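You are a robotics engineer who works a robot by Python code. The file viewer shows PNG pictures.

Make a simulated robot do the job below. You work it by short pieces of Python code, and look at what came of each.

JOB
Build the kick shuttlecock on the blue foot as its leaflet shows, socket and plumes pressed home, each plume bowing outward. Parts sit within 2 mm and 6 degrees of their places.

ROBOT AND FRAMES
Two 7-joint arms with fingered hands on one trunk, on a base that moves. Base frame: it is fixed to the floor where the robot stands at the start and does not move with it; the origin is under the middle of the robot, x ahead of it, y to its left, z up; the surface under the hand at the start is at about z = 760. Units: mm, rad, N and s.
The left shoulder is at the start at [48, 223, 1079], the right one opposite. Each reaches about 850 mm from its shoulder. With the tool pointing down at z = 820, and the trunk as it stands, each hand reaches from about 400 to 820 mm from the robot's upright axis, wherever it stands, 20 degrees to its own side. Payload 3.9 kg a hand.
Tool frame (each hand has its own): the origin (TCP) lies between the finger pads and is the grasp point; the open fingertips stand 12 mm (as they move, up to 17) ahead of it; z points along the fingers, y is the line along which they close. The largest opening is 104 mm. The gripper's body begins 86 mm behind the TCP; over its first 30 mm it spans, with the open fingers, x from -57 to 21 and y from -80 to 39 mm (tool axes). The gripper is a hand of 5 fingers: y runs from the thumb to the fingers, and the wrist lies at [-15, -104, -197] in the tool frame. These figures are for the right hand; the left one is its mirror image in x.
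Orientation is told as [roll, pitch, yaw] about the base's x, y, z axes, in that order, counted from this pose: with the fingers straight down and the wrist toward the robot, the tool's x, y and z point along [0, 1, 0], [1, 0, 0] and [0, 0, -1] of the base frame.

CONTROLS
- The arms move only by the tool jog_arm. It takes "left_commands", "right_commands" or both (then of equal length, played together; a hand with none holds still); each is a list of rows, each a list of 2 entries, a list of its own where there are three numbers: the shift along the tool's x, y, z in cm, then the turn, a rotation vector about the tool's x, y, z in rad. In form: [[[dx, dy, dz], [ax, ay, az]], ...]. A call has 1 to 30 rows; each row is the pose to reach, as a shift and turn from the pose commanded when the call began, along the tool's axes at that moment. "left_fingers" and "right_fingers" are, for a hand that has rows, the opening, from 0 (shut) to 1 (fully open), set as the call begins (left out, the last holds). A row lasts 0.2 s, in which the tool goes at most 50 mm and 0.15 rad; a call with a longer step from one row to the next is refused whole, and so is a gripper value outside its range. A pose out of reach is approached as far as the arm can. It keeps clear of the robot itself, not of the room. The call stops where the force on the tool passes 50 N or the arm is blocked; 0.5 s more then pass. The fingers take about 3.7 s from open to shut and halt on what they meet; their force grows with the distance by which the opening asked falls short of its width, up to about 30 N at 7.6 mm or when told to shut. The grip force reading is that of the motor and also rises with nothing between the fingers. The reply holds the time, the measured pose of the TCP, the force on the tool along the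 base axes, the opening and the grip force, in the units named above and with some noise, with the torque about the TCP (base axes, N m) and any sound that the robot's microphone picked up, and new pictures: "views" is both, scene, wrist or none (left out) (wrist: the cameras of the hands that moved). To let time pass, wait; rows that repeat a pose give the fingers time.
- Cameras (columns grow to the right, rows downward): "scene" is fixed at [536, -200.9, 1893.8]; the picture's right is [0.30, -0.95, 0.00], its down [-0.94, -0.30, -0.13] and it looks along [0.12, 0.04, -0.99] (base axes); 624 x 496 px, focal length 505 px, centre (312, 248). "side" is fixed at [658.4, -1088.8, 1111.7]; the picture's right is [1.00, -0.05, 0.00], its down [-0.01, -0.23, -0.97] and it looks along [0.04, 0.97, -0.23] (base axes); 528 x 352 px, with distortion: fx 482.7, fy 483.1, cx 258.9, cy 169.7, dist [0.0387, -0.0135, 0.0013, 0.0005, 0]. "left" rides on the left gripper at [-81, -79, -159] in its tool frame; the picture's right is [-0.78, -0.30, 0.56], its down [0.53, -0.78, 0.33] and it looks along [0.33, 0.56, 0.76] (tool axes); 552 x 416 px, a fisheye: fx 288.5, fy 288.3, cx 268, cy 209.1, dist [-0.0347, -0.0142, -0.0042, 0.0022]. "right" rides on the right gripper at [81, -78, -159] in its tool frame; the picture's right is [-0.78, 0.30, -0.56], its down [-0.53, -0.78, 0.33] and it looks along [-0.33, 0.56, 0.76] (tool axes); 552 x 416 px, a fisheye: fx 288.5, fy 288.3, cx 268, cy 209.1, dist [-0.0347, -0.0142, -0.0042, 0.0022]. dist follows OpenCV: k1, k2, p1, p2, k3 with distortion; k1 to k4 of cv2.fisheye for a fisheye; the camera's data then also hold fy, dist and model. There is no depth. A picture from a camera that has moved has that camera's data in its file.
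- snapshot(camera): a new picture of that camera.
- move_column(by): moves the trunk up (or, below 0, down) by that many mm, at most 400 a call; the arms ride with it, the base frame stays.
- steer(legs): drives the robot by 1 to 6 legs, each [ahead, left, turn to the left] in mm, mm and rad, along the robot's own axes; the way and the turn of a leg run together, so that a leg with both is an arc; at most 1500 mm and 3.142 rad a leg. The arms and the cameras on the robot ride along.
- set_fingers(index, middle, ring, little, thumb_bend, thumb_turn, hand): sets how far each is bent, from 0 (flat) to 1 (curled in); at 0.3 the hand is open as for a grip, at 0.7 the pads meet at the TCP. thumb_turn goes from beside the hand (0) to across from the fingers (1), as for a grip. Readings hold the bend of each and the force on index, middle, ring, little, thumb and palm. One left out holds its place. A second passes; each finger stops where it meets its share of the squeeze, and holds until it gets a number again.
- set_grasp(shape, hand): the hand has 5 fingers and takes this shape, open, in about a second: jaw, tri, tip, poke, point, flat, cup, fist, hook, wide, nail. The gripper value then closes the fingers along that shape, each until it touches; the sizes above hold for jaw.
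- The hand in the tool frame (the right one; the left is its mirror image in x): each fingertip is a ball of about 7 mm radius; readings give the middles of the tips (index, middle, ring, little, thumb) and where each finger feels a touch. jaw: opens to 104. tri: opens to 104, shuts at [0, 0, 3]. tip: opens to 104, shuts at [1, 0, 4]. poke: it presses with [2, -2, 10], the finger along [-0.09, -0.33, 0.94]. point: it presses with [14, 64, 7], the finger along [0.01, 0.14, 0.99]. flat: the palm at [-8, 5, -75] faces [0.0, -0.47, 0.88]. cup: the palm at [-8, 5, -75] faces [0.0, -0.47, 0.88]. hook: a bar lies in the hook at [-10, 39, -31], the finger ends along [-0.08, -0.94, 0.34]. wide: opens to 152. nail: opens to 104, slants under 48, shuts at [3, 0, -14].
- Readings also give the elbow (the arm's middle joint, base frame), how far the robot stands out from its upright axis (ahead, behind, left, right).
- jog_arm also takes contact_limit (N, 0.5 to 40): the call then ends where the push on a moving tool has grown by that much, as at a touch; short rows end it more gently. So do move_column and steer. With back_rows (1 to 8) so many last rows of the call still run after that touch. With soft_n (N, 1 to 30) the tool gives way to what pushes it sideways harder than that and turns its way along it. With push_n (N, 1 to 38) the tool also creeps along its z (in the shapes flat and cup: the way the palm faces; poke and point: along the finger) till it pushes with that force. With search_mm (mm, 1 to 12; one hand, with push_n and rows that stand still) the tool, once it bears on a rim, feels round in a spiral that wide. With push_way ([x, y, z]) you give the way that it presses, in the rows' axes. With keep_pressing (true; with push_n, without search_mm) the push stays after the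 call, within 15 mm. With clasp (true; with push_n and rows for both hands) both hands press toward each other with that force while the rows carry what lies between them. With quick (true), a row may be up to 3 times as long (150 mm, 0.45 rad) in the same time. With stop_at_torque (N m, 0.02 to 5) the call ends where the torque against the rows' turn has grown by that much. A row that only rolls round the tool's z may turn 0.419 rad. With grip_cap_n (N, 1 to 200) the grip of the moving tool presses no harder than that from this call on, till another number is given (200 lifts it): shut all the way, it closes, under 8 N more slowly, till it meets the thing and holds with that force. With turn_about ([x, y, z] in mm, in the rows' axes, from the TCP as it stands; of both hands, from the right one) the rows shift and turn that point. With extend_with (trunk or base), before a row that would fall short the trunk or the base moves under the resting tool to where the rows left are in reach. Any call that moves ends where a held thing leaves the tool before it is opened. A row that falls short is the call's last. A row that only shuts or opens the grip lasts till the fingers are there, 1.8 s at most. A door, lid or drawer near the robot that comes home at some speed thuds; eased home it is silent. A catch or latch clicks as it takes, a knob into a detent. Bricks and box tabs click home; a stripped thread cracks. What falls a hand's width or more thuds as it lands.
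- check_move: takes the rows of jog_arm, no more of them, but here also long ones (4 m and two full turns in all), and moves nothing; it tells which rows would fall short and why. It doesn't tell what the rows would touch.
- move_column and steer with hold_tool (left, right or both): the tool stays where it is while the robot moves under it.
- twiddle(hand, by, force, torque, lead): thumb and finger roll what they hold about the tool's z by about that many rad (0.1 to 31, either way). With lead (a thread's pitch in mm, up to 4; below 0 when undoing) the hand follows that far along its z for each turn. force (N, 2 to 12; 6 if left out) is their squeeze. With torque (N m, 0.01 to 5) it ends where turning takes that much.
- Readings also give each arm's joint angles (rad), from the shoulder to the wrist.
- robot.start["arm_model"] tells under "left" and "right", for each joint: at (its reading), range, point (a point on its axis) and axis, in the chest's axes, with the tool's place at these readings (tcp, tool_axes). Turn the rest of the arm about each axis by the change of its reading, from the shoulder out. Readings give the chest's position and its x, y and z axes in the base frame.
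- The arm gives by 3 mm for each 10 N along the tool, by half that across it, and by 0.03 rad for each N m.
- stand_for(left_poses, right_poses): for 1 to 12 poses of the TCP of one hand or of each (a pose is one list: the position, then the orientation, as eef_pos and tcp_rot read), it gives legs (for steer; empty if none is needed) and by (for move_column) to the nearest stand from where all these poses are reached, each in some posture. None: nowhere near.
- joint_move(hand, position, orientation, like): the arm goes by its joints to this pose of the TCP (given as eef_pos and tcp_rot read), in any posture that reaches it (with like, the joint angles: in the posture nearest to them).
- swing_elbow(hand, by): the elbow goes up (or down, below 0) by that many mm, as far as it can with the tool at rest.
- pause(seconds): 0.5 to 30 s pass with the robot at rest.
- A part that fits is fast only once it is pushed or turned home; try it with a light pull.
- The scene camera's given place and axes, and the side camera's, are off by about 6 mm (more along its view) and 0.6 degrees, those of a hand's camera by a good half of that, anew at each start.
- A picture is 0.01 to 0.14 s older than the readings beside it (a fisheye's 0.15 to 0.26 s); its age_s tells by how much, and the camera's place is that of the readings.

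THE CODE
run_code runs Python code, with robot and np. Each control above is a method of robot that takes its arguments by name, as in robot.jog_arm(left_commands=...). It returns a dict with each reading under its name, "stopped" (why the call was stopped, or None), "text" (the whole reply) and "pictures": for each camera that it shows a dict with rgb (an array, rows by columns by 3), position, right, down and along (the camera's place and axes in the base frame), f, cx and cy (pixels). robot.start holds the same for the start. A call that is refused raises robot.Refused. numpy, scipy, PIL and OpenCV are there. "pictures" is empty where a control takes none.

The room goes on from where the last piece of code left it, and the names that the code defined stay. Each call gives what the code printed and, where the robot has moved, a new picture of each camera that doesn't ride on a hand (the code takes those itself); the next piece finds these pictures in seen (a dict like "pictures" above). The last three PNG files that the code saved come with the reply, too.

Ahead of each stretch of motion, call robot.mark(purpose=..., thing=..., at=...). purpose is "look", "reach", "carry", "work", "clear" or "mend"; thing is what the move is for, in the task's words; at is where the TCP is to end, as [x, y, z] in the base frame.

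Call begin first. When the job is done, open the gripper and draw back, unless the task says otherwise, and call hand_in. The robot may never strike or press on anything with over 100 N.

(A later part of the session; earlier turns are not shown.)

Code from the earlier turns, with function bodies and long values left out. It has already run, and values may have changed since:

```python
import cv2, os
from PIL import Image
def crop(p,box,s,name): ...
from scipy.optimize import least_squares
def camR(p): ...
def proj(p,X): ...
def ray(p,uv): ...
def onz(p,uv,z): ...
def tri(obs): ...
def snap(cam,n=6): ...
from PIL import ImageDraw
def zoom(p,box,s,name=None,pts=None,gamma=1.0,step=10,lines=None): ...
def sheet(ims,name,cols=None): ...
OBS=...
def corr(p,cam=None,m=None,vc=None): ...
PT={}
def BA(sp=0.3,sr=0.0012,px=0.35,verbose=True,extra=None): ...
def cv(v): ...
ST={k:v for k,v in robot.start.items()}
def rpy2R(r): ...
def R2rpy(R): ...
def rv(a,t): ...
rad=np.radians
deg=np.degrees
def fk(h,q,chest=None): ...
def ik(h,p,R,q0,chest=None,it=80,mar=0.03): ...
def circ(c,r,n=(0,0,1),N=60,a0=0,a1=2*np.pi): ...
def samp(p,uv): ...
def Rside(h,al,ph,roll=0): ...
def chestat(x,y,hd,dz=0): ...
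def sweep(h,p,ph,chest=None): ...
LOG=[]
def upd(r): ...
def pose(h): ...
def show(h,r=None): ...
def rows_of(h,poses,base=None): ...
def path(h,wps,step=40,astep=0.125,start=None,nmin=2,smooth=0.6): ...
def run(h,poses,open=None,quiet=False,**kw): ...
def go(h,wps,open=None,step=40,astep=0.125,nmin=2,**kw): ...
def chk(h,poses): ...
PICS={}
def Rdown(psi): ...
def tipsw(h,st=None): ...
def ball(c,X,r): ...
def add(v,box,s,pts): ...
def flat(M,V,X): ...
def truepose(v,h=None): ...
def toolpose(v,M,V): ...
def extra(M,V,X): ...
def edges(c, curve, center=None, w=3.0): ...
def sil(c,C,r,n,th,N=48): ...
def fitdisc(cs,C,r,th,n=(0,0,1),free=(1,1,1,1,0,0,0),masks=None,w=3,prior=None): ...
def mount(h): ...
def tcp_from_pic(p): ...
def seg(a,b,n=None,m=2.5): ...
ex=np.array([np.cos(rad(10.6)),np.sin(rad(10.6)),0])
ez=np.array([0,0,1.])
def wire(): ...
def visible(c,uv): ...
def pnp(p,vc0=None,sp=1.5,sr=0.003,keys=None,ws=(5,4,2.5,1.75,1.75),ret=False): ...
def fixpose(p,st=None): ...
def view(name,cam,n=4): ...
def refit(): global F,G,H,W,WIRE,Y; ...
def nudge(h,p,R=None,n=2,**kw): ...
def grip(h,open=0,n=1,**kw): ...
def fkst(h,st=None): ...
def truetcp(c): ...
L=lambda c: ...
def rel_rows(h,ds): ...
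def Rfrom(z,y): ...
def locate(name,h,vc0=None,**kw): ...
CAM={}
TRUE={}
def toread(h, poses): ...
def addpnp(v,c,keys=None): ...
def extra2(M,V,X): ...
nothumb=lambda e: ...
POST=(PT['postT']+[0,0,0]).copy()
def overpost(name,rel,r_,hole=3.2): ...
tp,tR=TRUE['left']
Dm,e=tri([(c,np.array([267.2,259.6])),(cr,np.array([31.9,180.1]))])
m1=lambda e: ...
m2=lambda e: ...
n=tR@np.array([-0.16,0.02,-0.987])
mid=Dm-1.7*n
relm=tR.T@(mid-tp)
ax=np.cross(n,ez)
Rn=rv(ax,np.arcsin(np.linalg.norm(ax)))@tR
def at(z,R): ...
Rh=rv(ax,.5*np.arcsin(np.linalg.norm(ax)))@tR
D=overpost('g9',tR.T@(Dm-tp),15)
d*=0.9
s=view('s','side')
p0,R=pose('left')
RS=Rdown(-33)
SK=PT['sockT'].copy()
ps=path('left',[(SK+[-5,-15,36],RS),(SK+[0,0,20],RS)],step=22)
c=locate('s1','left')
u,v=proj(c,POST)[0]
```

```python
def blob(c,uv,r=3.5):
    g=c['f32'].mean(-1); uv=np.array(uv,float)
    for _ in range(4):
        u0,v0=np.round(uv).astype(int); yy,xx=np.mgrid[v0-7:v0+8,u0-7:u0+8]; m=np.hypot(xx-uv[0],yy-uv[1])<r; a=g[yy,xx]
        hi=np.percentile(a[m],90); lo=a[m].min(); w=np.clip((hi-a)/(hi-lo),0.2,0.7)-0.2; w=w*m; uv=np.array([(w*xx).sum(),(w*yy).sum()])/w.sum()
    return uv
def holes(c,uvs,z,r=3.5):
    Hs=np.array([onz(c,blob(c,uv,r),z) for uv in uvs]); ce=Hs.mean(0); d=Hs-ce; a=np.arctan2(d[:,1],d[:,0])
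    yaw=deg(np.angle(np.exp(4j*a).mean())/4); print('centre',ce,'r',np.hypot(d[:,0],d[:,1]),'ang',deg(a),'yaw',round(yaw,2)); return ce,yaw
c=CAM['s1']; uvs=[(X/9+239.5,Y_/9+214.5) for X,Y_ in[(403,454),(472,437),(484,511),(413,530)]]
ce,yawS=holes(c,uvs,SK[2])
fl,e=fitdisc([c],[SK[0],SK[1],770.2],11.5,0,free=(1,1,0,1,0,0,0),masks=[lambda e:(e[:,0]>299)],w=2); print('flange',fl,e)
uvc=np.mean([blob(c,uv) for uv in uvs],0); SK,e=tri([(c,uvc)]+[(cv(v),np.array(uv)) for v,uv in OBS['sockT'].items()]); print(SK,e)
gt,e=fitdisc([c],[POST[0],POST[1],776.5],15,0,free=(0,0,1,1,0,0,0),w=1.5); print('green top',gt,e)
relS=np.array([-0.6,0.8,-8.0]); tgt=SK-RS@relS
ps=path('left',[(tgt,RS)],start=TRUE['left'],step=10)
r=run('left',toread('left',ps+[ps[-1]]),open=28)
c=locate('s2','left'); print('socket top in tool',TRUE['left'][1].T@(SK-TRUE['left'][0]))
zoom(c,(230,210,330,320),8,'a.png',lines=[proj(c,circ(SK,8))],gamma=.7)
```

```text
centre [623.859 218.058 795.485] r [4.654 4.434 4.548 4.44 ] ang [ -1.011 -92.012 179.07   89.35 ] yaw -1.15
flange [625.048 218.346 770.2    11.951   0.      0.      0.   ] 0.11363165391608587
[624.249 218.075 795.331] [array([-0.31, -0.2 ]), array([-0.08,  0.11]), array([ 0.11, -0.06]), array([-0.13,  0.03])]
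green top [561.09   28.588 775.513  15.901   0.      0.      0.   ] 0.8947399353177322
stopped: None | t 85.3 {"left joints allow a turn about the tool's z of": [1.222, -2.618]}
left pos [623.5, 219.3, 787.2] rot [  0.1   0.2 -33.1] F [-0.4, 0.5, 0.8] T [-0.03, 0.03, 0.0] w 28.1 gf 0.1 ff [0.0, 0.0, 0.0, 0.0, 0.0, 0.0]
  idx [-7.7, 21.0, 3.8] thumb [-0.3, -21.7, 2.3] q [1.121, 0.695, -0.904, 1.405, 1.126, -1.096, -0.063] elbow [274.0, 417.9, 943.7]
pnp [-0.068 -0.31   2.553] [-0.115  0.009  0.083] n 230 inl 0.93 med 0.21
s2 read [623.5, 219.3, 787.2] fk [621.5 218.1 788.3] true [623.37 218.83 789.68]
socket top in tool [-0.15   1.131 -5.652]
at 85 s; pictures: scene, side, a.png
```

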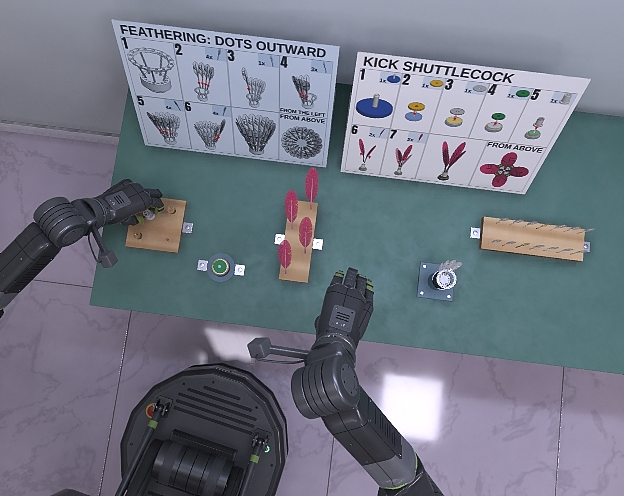

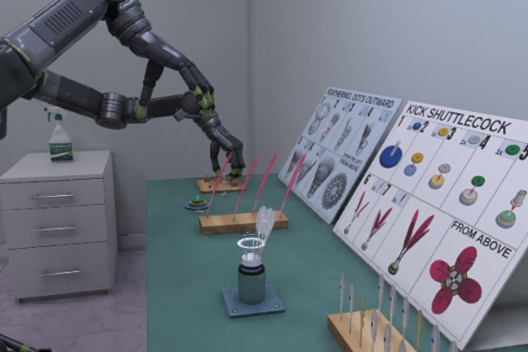

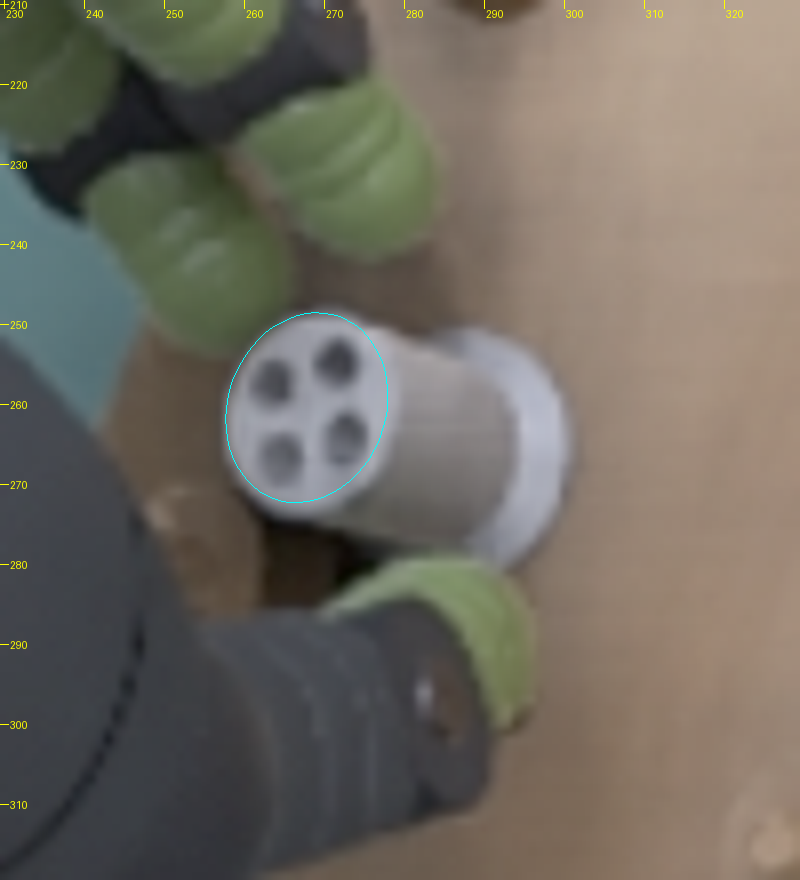

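```python
r=grip('left',0,grip_cap_n=12)
c=locate('s3','left'); print('socket top in tool',TRUE['left'][1].T@(SK-TRUE['left'][0]),ST['left_fingertips'])
s=view('s','side'); u,v=proj(corr(s),SK)[0]
sheet([zoom(c,(230,210,330,320),7,lines=[proj(c,circ(SK,8.5)),proj(c,circ([SK[0],SK[1],770.2],12))],gamma=.7),zoom(s,(u-25,v-25,u+25,v+25),14,gamma=.7)],'a.png')
```

```text
stopped: None | t 87.0 {'left_mean force': [0.11, 0.0, 0.49], 'left_touch': [[-6.3, 7.1, 4.3], [5.6, 5.8, 3.7], None, None, [-0.7, -7.9, 2.7]], 'right_mean force': [-0.05, -0.14, -0.04], "left joints allow a turn about the tool's z of": [1.222, -2.618]}
left pos [623.6, 219.4, 787.6] rot [  0.1   0.2 -33.1] F [-0.1, -1.3, 0.1] T [-0.03, -0.02, 0.01] w 8.2 gf 8.2 ff [3.5, 5.7, 0.0, 0.0, 8.5, 0.1]
  idx [-7.3, 11.7, 3.6] thumb [-0.8, -12.8, 3.8] q [1.121, 0.695, -0.904, 1.405, 1.126, -1.096, -0.063] elbow [274.0, 417.9, 943.7]
pnp [ 0.171 -0.137  0.078] [-0.056 -0.01   0.092] n 229 inl 0.94 med 0.22
s3 read [623.6, 219.4, 787.6] fk [621.3 218.2 788.4] true [623.76 219.28 787.67]
socket top in tool [-0.732  1.044 -7.666] [[-7.3, 11.7, 3.6], [7.3, 9.5, 4.4], [25.2, -7.0, -61.3], [36.4, -7.9, -66.2], [-0.8, -12.8, 3.8]]
at 87 s; pictures: scene, side, a.png
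```

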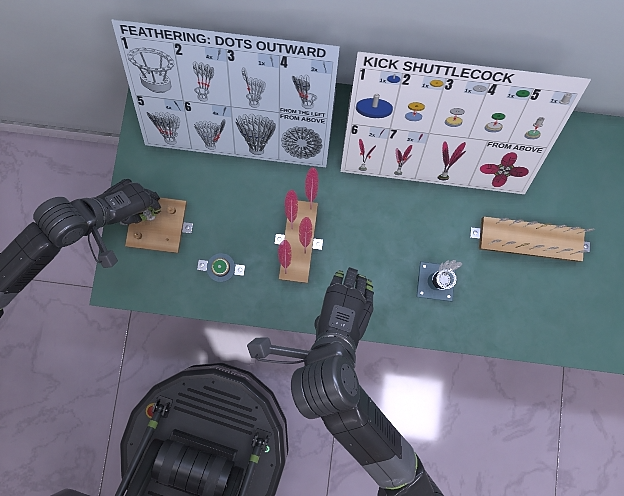

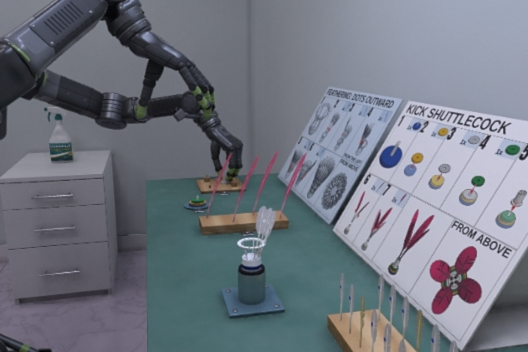

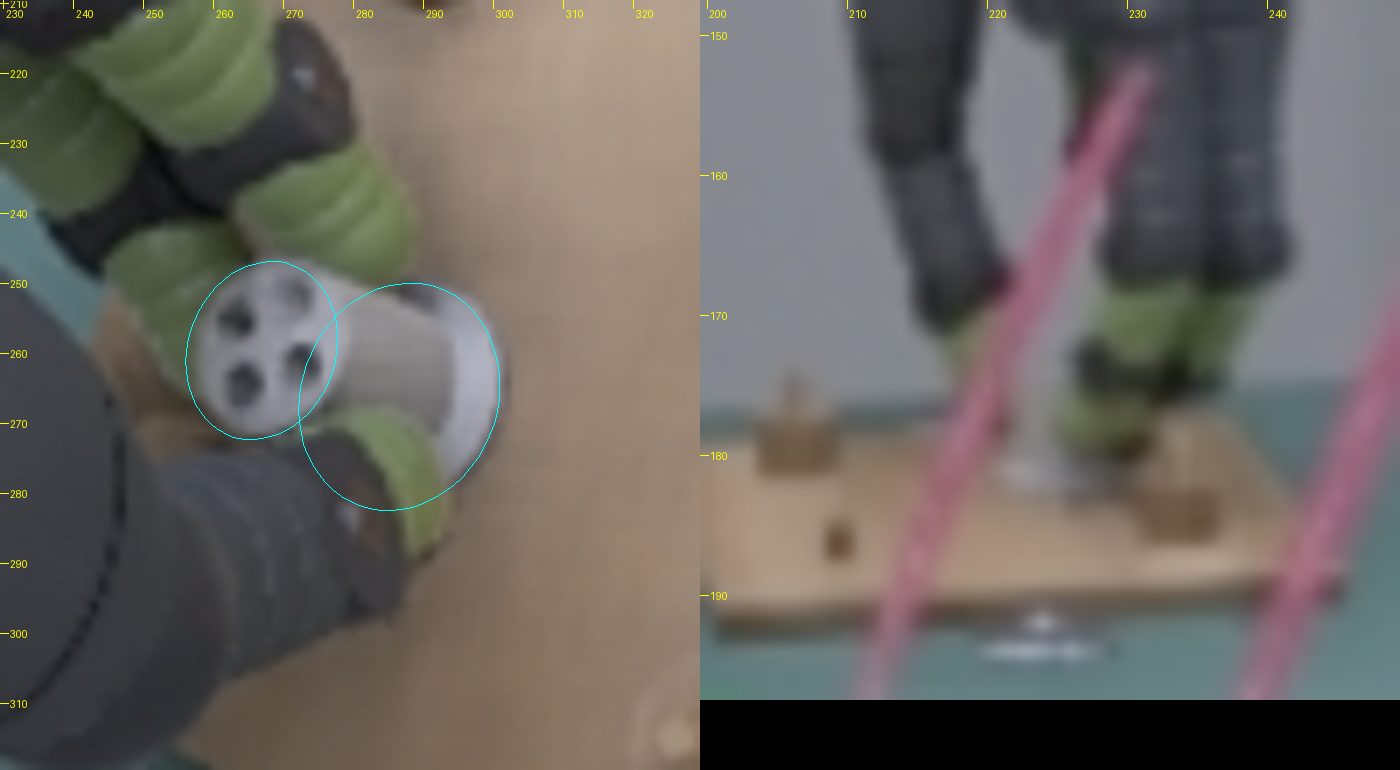

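```python
uvs=[(X/7+229.5,Y_/7+209.5) for X,Y_ in[(235,319),(292,294),(303,360),(243,385)]]
ce,yawS=holes(c,uvs,SK[2]+0.3); tp,tR=TRUE['left']; relS=tR.T@(ce-tp); print(relS)
RS2=rv(ez,rad(10.6-yawS))@RS; tgt=POST+[0,0,33]-RS2@relS
robot.mark(purpose='carry',thing='socket',at=[float(tgt[0]),float(tgt[1]),796])
ps=[(tp+[0,0,z],tR) for z in(4,11,22)]+path('left',[(tp+[-3,-8,42],tR),(tgt+[4,16,16],RS2),(tgt,RS2)],start=(tp+[0,0,22],tR),step=28)
r=run('left',toread('left',ps+[ps[-1]]*2))
def sockview(name):
    c=locate(name,'left'); tp,tR=TRUE['left']; D=tp+tR@relS; print('top',D,'offset to post',POST-D)
    CR=pnp(view(name+'r','right')); CAM[name+'r']=CR; u,v=proj(CR,D)[0]; s=corr(view(name+'s','side',8)); u2,v2=proj(s,D)[0]
    L=lambda c:[proj(c,circ(D,8.5)),proj(c,circ(D-[0,0,25.1],12)),proj(c,circ([POST[0],POST[1],771.5],19))]
    sheet([zoom(c,(240,225,320,305),8,lines=L(c),gamma=.7),zoom(CR,(u-20,v-15,u+20,v+25),16,lines=L(CR),gamma=.7),zoom(s,(u2-18,v2-14,u2+18,v2+26),16,pts=np.r_[proj(s,circ(D,8.5,N=9)),proj(s,circ(D-[0,0,26],12,N=9))],gamma=.7)],'a.png')
    return D
D=sockview('s4')
```

```text
centre [623.655 216.726 795.631] r [4.521 5.103 4.568 4.892] ang [  2.146 -89.433 179.471  90.003] yaw 0.55
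[-2.187  1.279 -7.968]
stopped: None | t 91.1 {'left_mean force': [0.13, 0.13, -0.09], 'left_touch': [[-7.1, 7.5, 3.6], [4.4, 6.4, 4.1], None, None, [-1.0, -7.2, 2.9]], 'right_mean force': [-0.15, 0.07, -0.24], "left joints allow a turn about the tool's z of": [2.094, -2.443]}
left pos [560.4, 30.1, 811.7] rot [ -0.1   0.1 -23.3] F [-0.3, 0.0, 0.3] T [-0.02, -0.01, 0.03] w 8.3 gf 11.1 ff [4.9, 7.2, 0.0, 0.0, 9.5, 0.0]
  idx [-9.6, 11.8, 4.3] thumb [-0.2, -13.5, 3.6] q [1.162, 0.401, -1.054, 1.695, 0.695, -1.367, 0.658] elbow [316.4, 335.9, 928.8]
pnp [0.447 0.347 0.255] [ 0.087 -0.068  0.042] n 264 inl 0.91 med 0.14
s4 read [560.4, 30.1, 811.7] fk [558.2  30.4 813.5] true [561.    30.76 812.14]
top [561.315  28.243 820.109] offset to post [ -0.226   0.346 -32.472]
pnp [ 0.051 -0.367 -0.39 ] [-0.044  0.023 -0.053] n 291 inl 0.84 med 0.13
at 91 s; pictures: scene, side, a.png
```

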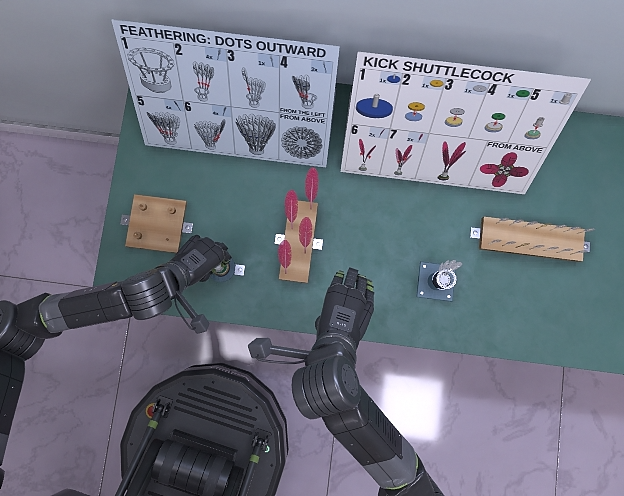

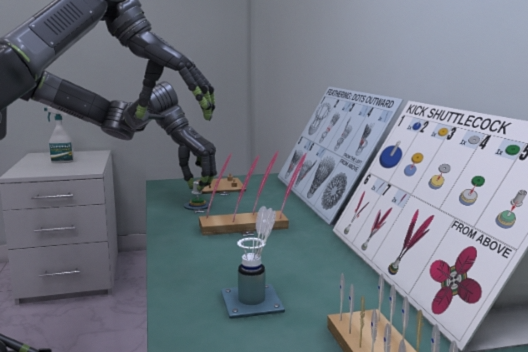

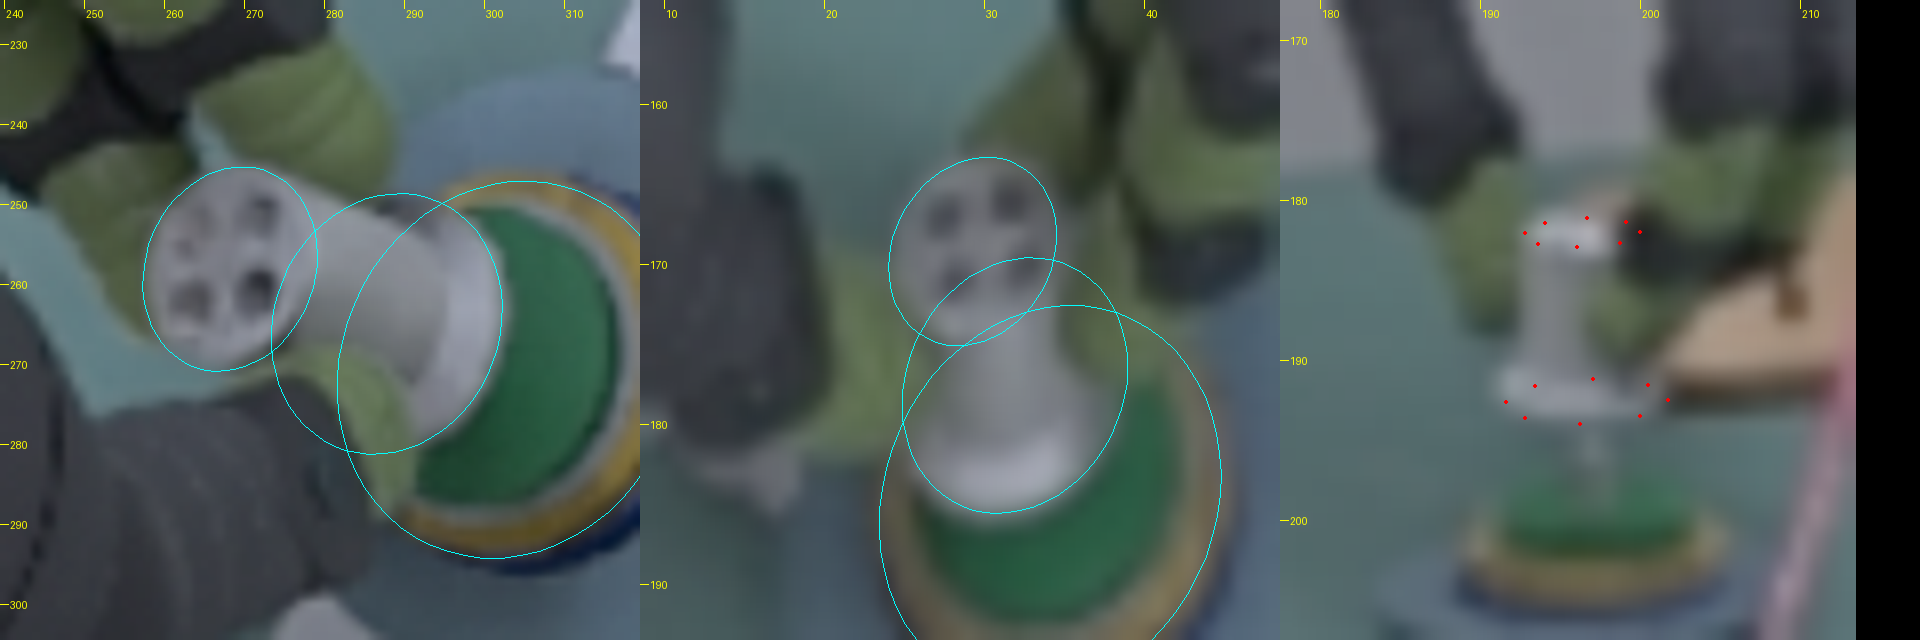

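```python
d=np.array([0.3,0.45,0])
r=run('left',rel_rows('left',[d+[0,0,-z] for z in(1.5,3,4.2,5.4,6.6,8,9.5,11,12.5,14,15.5,17,18)]),contact_limit=4)
D=sockview('s5')
```

```text
stopped: None | t 93.9 {'left_touch': [[-7.2, 6.5, 3.2], [5.5, 5.1, 5.2], None, None, [0.0, -6.5, 2.2]], "left joints allow a turn about the tool's z of": [2.094, -2.443], 'heard': 'snap'}
left pos [560.9, 31.1, 796.0] rot [  0.    0.1 -23.1] F [0.2, 0.0, 2.7] T [0.01, 0.04, -0.01] w 8.6 gf 11.9 ff [6.3, 7.8, 0.1, 0.0, 12.2, 0.1]
  idx [-9.6, 11.8, 4.3] thumb [-0.5, -11.2, 3.1] q [1.133, 0.403, -1.065, 1.681, 0.668, -1.332, 0.654] elbow [313.7, 334.5, 921.1]
pnp [ 0.458  0.339 -0.27 ] [ 0.019 -0.106 -0.112] n 249 inl 0.84 med 0.16
s5 read [560.9, 31.1, 796.0] fk [559.   31.4 796.6] true [561.74  31.29 795.93]
top [562.043  28.772 803.9  ] offset to post [ -0.953  -0.184 -16.264]
pnp [ 0.247 -0.32  -0.196] [-0.051  0.039 -0.068] n 301 inl 0.81 med 0.14
at 94 s; pictures: scene, side, a.png
```

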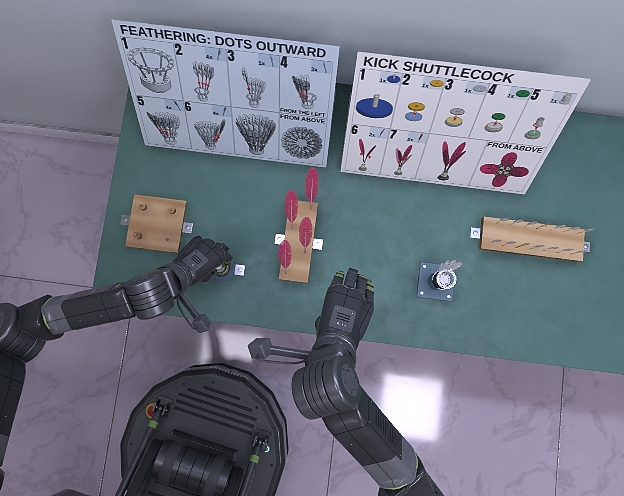

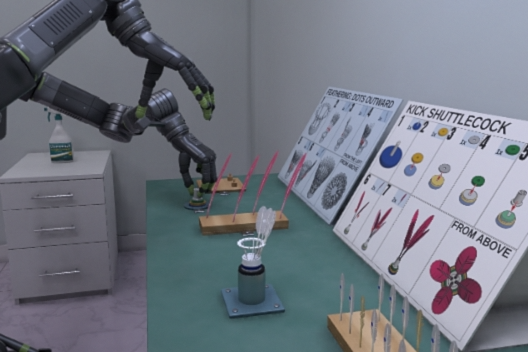

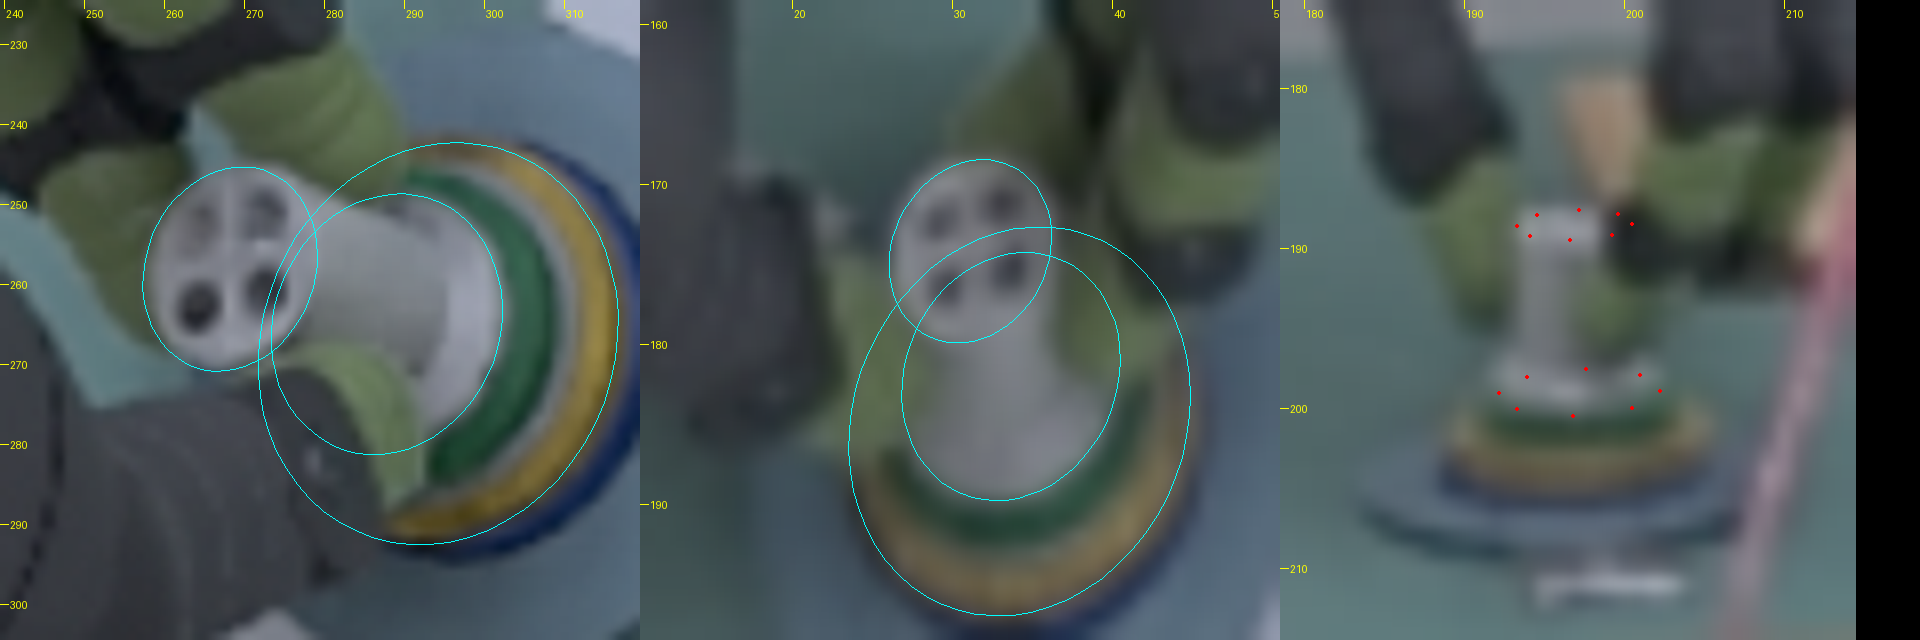

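```python
robot.mark(purpose='work',thing='socket',at=[561,31,795])
r=run('left',rel_rows('left',[[0,0,-z] for z in(1,2,3,4)]),contact_limit=6)
c=locate('s6','left')
r=run('left',rel_rows('left',[[0,0,z] for z in(1.5,3,4.5,5.5,6.3,6.3)]))
c2=locate('s7','left')
ims=[]
for cc in(CAM['s5'],c,c2):
    top=np.array([POST[0],POST[1],803.9]); ims.append(zoom(cc,(240,225,330,315),7,lines=[proj(cc,circ(top,8.5)),proj(cc,circ(top-[0,0,25.1],12)),proj(cc,circ([POST[0],POST[1],771.5],19))],gamma=.7))
sheet(ims,'a.png')
```

```text
stopped: stopped in row 4 (left hand): the force on the tool changed by as much as was asked; the commanded pose now lies on the row's line, as far along as the tool got | t 95.4 {'left_touch': [[-6.9, 6.9, 2.8], [3.9, 4.0, 5.6], None, None, [-1.0, -8.3, 3.1]], "left joints allow a turn about the tool's z of": [2.094, -2.443], 'stopped in row 4 (left hand)': "the force on the tool changed by as much as was asked; the commanded pose now lies on the row's line, as far along as the tool got"}
left pos [561.9, 30.7, 795.3] rot [  0.2  -0.2 -23.2] F [-0.5, 1.3, 3.3] T [0.06, -0.03, 0.01] w 8.0 gf 11.7 ff [6.3, 9.7, 0.1, 0.0, 11.7, 0.0]
  idx [-8.8, 11.4, 3.1] thumb [-1.0, -11.9, 3.0] q [1.134, 0.398, -1.065, 1.677, 0.661, -1.332, 0.656] elbow [314.3, 335.8, 920.2]
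pnp [ 0.674 -0.387 -0.143] [ 0.019 -0.07  -0.01 ] n 248 inl 0.83 med 0.15
s6 read [561.9, 30.7, 795.3] fk [560.5  30.2 797.1] true [562.78  30.35 795.3 ]
stopped: None | t 97.0 {'left_touch': [[-7.0, 6.6, 3.0], [3.3, 4.5, 3.4], None, None, [-2.3, -7.8, 3.5]], "left joints allow a turn about the tool's z of": [2.094, -2.443]}
left pos [560.9, 30.4, 801.7] rot [  0.1  -0.1 -23.2] F [0.1, 0.5, -0.2] T [0.03, 0.02, 0.0] w 8.0 gf 11.8 ff [6.7, 7.8, 0.0, 0.0, 10.5, 0.0]
  idx [-8.8, 11.4, 3.1] thumb [-1.0, -11.9, 3.0] q [1.14, 0.401, -1.059, 1.684, 0.672, -1.342, 0.654] elbow [313.9, 335.0, 922.1]
pnp [ 0.47   0.538 -2.253] [ 0.022 -0.061 -0.044] n 256 inl 0.86 med 0.16
s7 read [560.9, 30.4, 801.7] fk [559.9  31.  801.7] true [561.57  30.92 799.57]
at 97 s; pictures: scene, side, a.png
```

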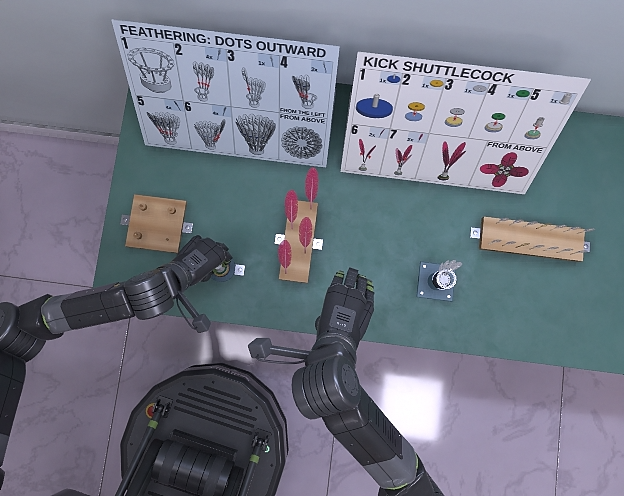

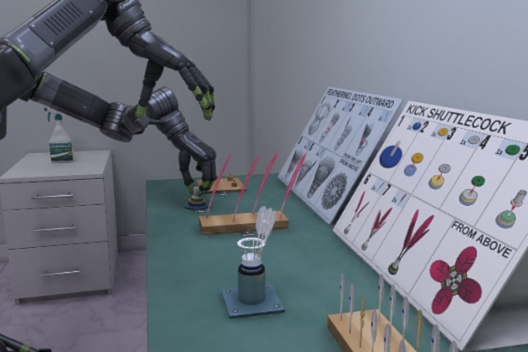

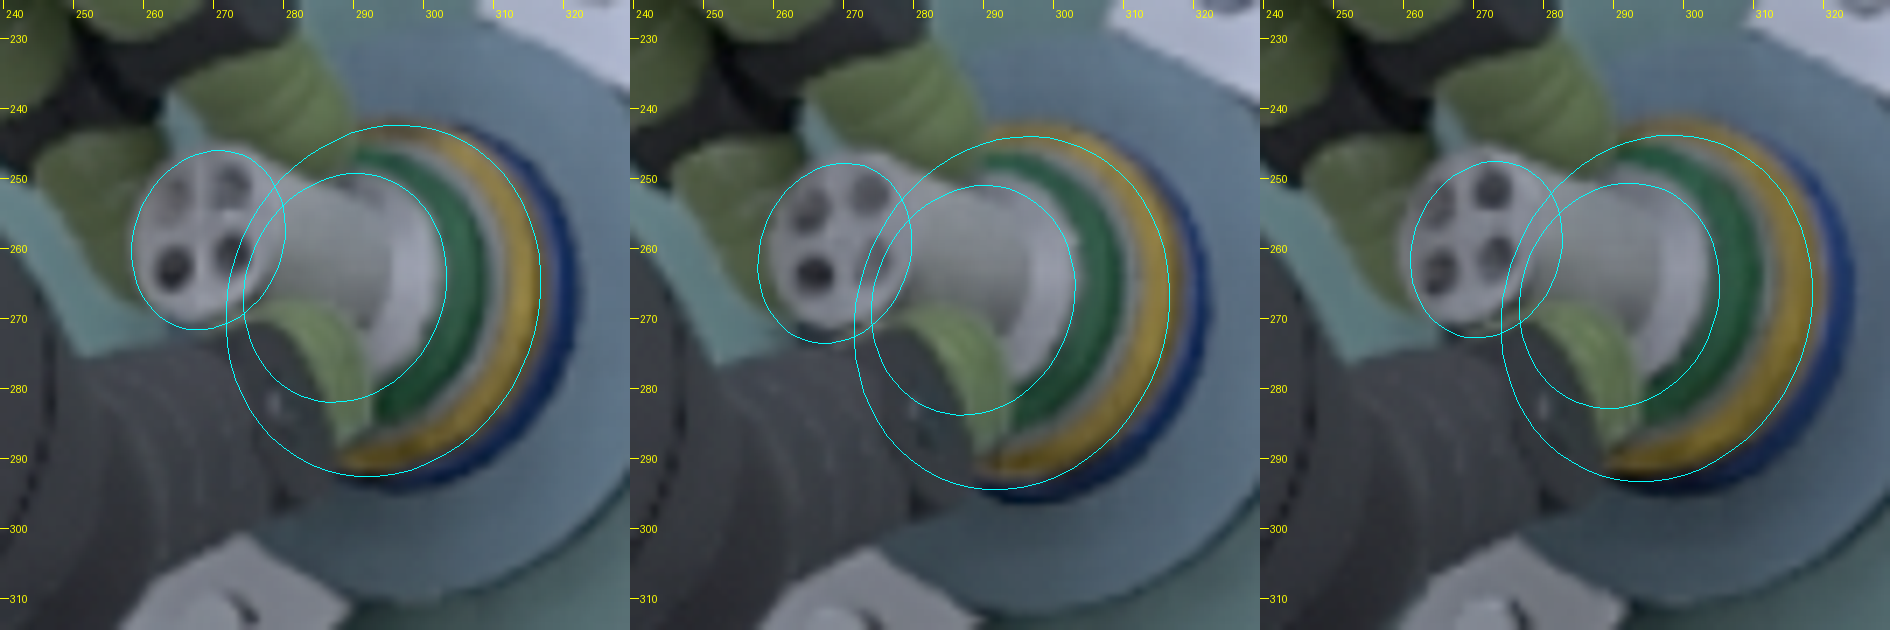

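```python
s=corr(view('s7s','side',12)); cr=pnp(view('s7r','right',8))
sheet([zoom(x,(180,180,215,213),18,gamma=.7) for x in(PICS['s5s'],s)]+[zoom(x,(12,163,57,208),14,gamma=.7) for x in(CAM['s5r'],cr)],'a.png',2)
print(LOG[-1]['text'][:600])
```

```text
pnp [ 0.16  -0.3   -0.319] [-0.054  0.029 -0.07 ] n 288 inl 0.8 med 0.12
clock: 97.0
left_eef_pos: [560.9, 30.4, 801.7]
left_tcp_rot: [0.001, -0.001, -0.405]
left_ft_force: [0.1, 0.5, -0.2]
left_ft_torque: [0.03, 0.02, 0.0]
left_grip_width: 8.0
left_grasp_force: 11.8
left_shape: tri
left_bend: [0.67, 0.7, 1.0, 1.0, 0.66, 1.0]
left_finger forces: [6.7, 7.8, 0.0, 0.0, 10.5, 0.0]
left_fingertips: [[-8.8, 11.4, 3.1], [7.6, 7.8, 3.7], [25.5, -5.0, -65.4], [37.4, -5.9, -71.5], [-1.0, -11.9, 3.0]]
left_touch: [[-7.0, 6.6, 3.0], [3.3, 4.5, 3.4], -, -, [-2.3, -7.8, 3.5]]
left_joint angles: [1.14, 0.401, -1.059, 1.684, 0.672, -1.342, 0.654]
left_elbow: [313.9, 335.0, 922.1]
at 97 s; pictures: a.png
```

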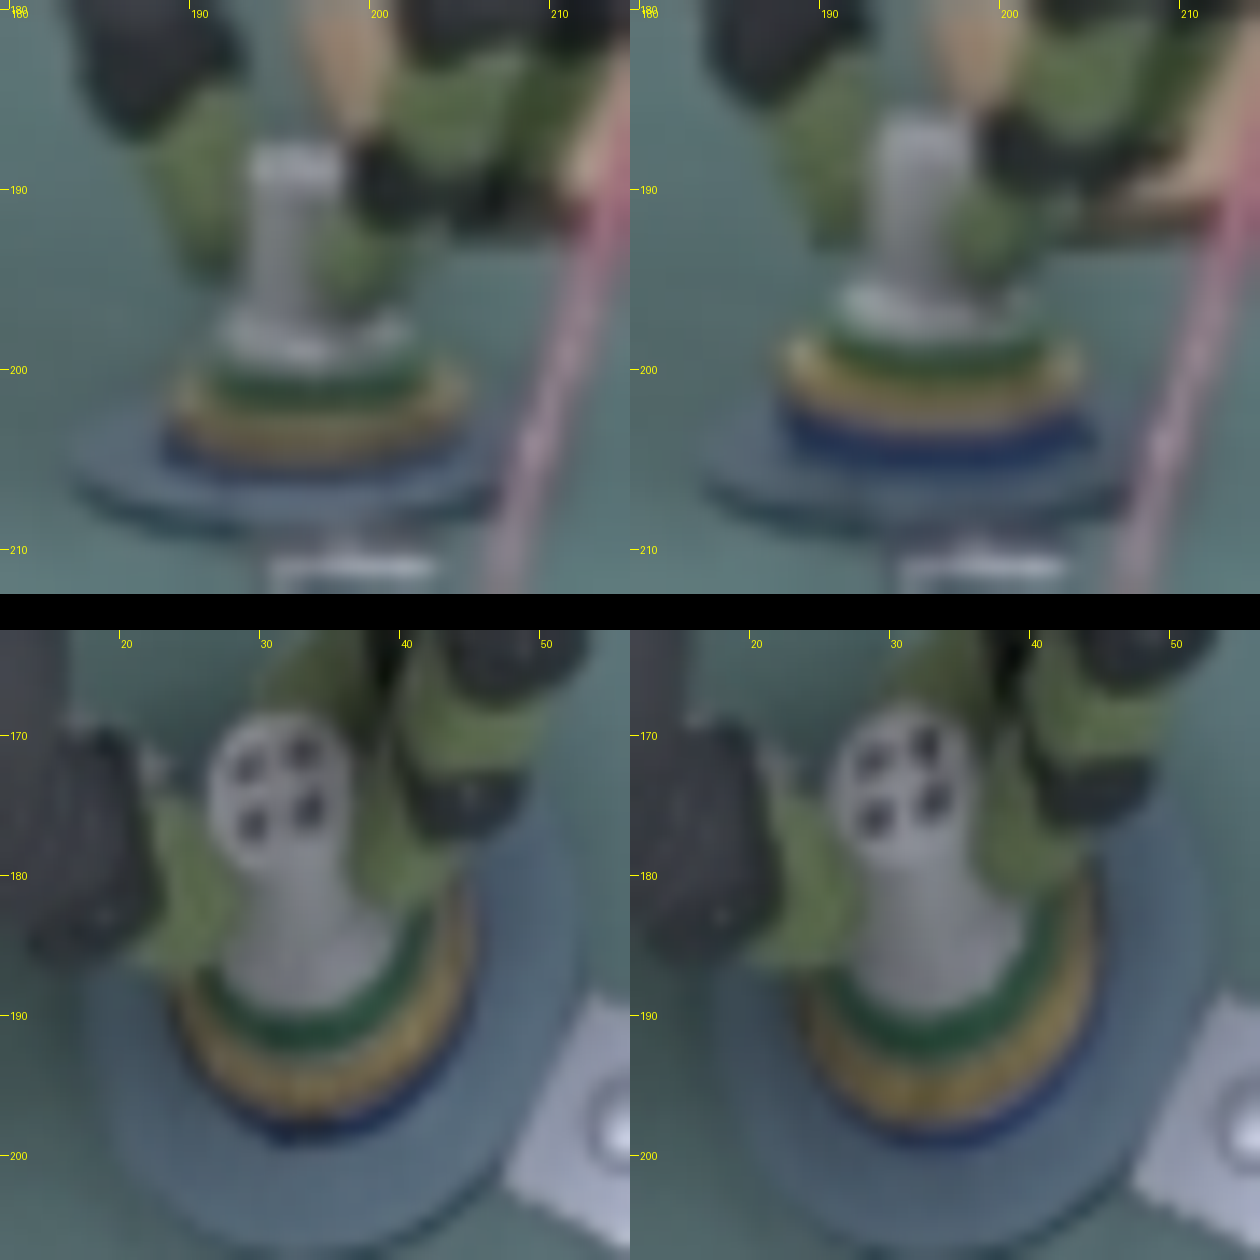

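```python
def yel_edge(c,ce,r,z,a0,a1):
    # outer edge of the yellow/blue boundary along radial lines
    out=[]
    for a in np.radians(np.linspace(a0,a1,25)):
        rr=np.arange(r-3.5,r+3.5,.1); X=np.c_[ce[0]+rr*np.cos(a),ce[1]+rr*np.sin(a),np.full(len(rr),z)]
        v=samp(c,proj(c,X)); y=v[:,0]-v[:,2]; g=y[:-10]-y[10:]; k=g.argmax()
        if g[k]>8: out.append(X[k+5])
    out=np.array(out); s=least_squares(lambda q:np.hypot(out[:,0]-q[0],out[:,1]-q[1])-r,ce[:2],loss='soft_l1',f_scale=.3); return s.x,len(out),np.std(s.fun)
for nm,cc,z in[('s5',CAM['s5'],767.5),('s6',CAM['s6'],767.5),('s7',CAM['s7'],771.7),('s5r',CAM['s5r'],767.5),('s7r',cr,771.7)]:
    d=cc['position']-POST; a=deg(np.arctan2(d[1],d[0])); print(nm,yel_edge(cc,POST,19,z,a-45,a+80) if 'r' not in nm else yel_edge(cc,POST,19,z,a-70,a+70))
```

```text
s5 (array([562.483,  28.817]), 25, np.float64(0.16181698871950773))
s6 (array([562.358,  27.665]), 25, np.float64(0.12872611463828404))
s7 (array([560.705,  27.022]), 25, np.float64(0.18839240311447294))
s5r (array([562.342,  29.284]), 25, np.float64(0.378957681959132))
s7r (array([560.282,  27.683]), 25, np.float64(0.3728274161166198))
at 97 s; pictures: none, as the robot has not moved
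```

```python
d=np.array([0.7,1.2,0])
r=run('left',rel_rows('left',[d+[0,0,-z] for z in(0.5,1.5,2.5,3.5,4.5,5.2)]),contact_limit=3)
c=locate('s8','left'); s=corr(view('s8s','side',8)); cr=pnp(view('s8r','right',6))
for nm,cc,z in[('s8',c,767.5),('s8r',cr,767.5)]:
    d=cc['position']-POST; a=deg(np.arctan2(d[1],d[0])); print(nm,yel_edge(cc,POST,19,z,a-45,a+80) if 'r' not in nm else yel_edge(cc,POST,19,z,a-70,a+70))
top=np.array([POST[0],POST[1],803.9]); cc=c
sheet([zoom(cc,(240,225,330,315),7,lines=[proj(cc,circ(top,8.5)),proj(cc,circ(top-[0,0,25.1],12)),proj(cc,circ([POST[0],POST[1],771.5],19))],gamma=.7),zoom(s,(180,180,215,213),18,gamma=.7),zoom(cr,(12,163,57,208),14,gamma=.7)],'a.png')
```

```text
stopped: None | t 98.7 {'left_touch': [[-7.2, 6.9, 2.4], [4.4, 3.2, 4.4], None, None, [-2.1, -8.3, 2.9]], "left joints allow a turn about the tool's z of": [2.094, -2.443]}
left pos [561.6, 30.4, 796.1] rot [  0.1  -0.1 -23.2] F [-0.5, -0.1, 2.4] T [0.02, -0.03, 0.02] w 8.7 gf 11.9 ff [5.9, 7.9, 0.0, 0.0, 11.4, 0.0]
  idx [-8.8, 11.4, 3.1] thumb [-1.0, -11.9, 3.0] q [1.131, 0.401, -1.061, 1.679, 0.663, -1.332, 0.653] elbow [310.2, 333.2, 921.4]
pnp [ 0.908  1.325 -0.775] [ 0.038 -0.13  -0.007] n 248 inl 0.84 med 0.16
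s8 read [561.6, 30.4, 796.1] fk [560.3  31.6 796.9] true [562.87  31.82 795.59]
pnp [ 0.229 -0.345 -0.175] [-0.051  0.039 -0.06 ] n 300 inl 0.82 med 0.13
s8 (array([562.675,  28.991]), 25, np.float64(0.14155719648018653))
s8r (array([562.675,  29.492]), 25, np.float64(0.24044285059375964))
at 99 s; pictures: scene, side, a.png
```

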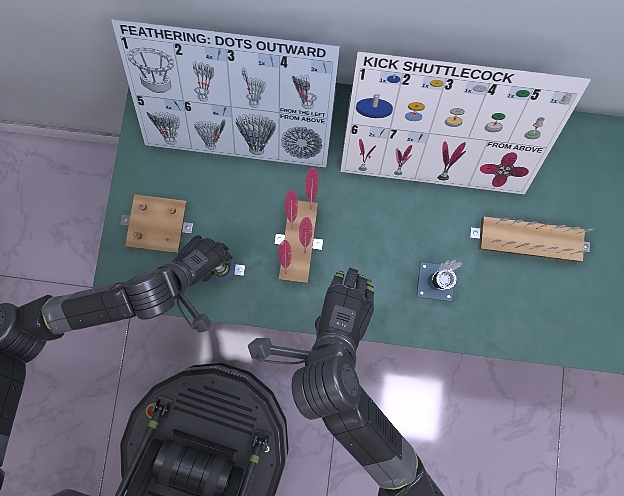

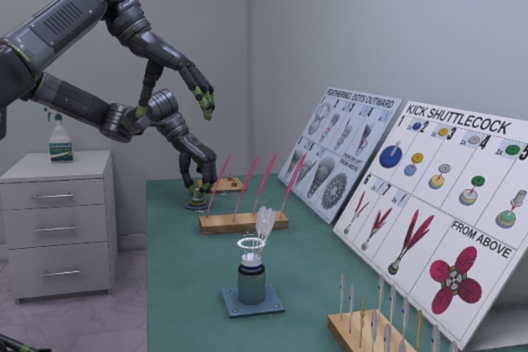

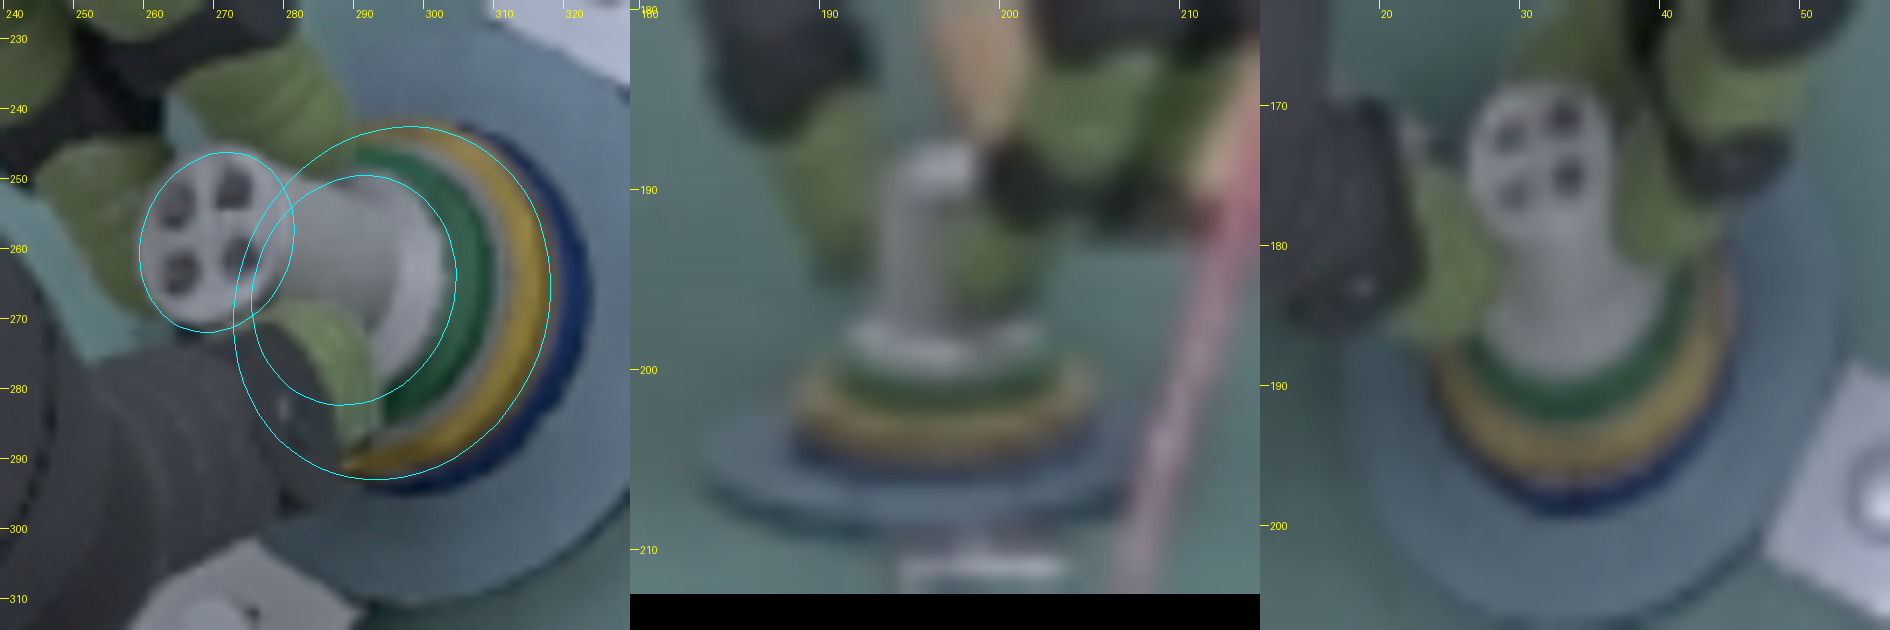

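```python
def red(c):
    if 'red' not in c:
        f=c['f32']; c['red']=(f[...,0]+f[...,2])/2-f[...,1]
    return c['red']
def rect(c,O,U,V,ur,vr,s=5,img=None):
    us=np.arange(ur[0],ur[1],1/s); vs=np.arange(vr[1],vr[0],-1/s); uu,vv=np.meshgrid(us,vs)
    X=O+uu.reshape(-1,1)*U+vv.reshape(-1,1)*V; uv=proj(c,X).astype(np.float32).reshape(uu.shape+(2,))
    return cv2.remap(c['rgb'] if img is None else img,uv[...,0],uv[...,1],cv2.INTER_CUBIC)
ims=[]
for cc,k in[(cv('w1'),'P1'),(cv('w1'),'P2'),(cv('w1'),'P3'),(CAM['w2'],'P3'),(cv('side'),'P1'),(cv('side'),'P2'),(CAM['s4'],'P1'),(CAM['g10'],'P1')]:
    a=rect(cc,PT[k],ex,ez,(-10,65),(-8,145),5); im=Image.fromarray(a); d=ImageDraw.Draw(im)
    for h in np.arange(0,140,10):
        x=(0.29*h+0.00078*h*h+10)*5; y=(145-h)*5; d.ellipse([x-1.5,y-1.5,x+1.5,y+1.5],fill=(0,255,255))
    ims.append(im)
sheet(ims,'a.png',4)
zoom(CAM['s4'],(0,0,552,416),2.5,'b.png',step=50)
```

```text
at 99 s; pictures: a.png, b.png
```

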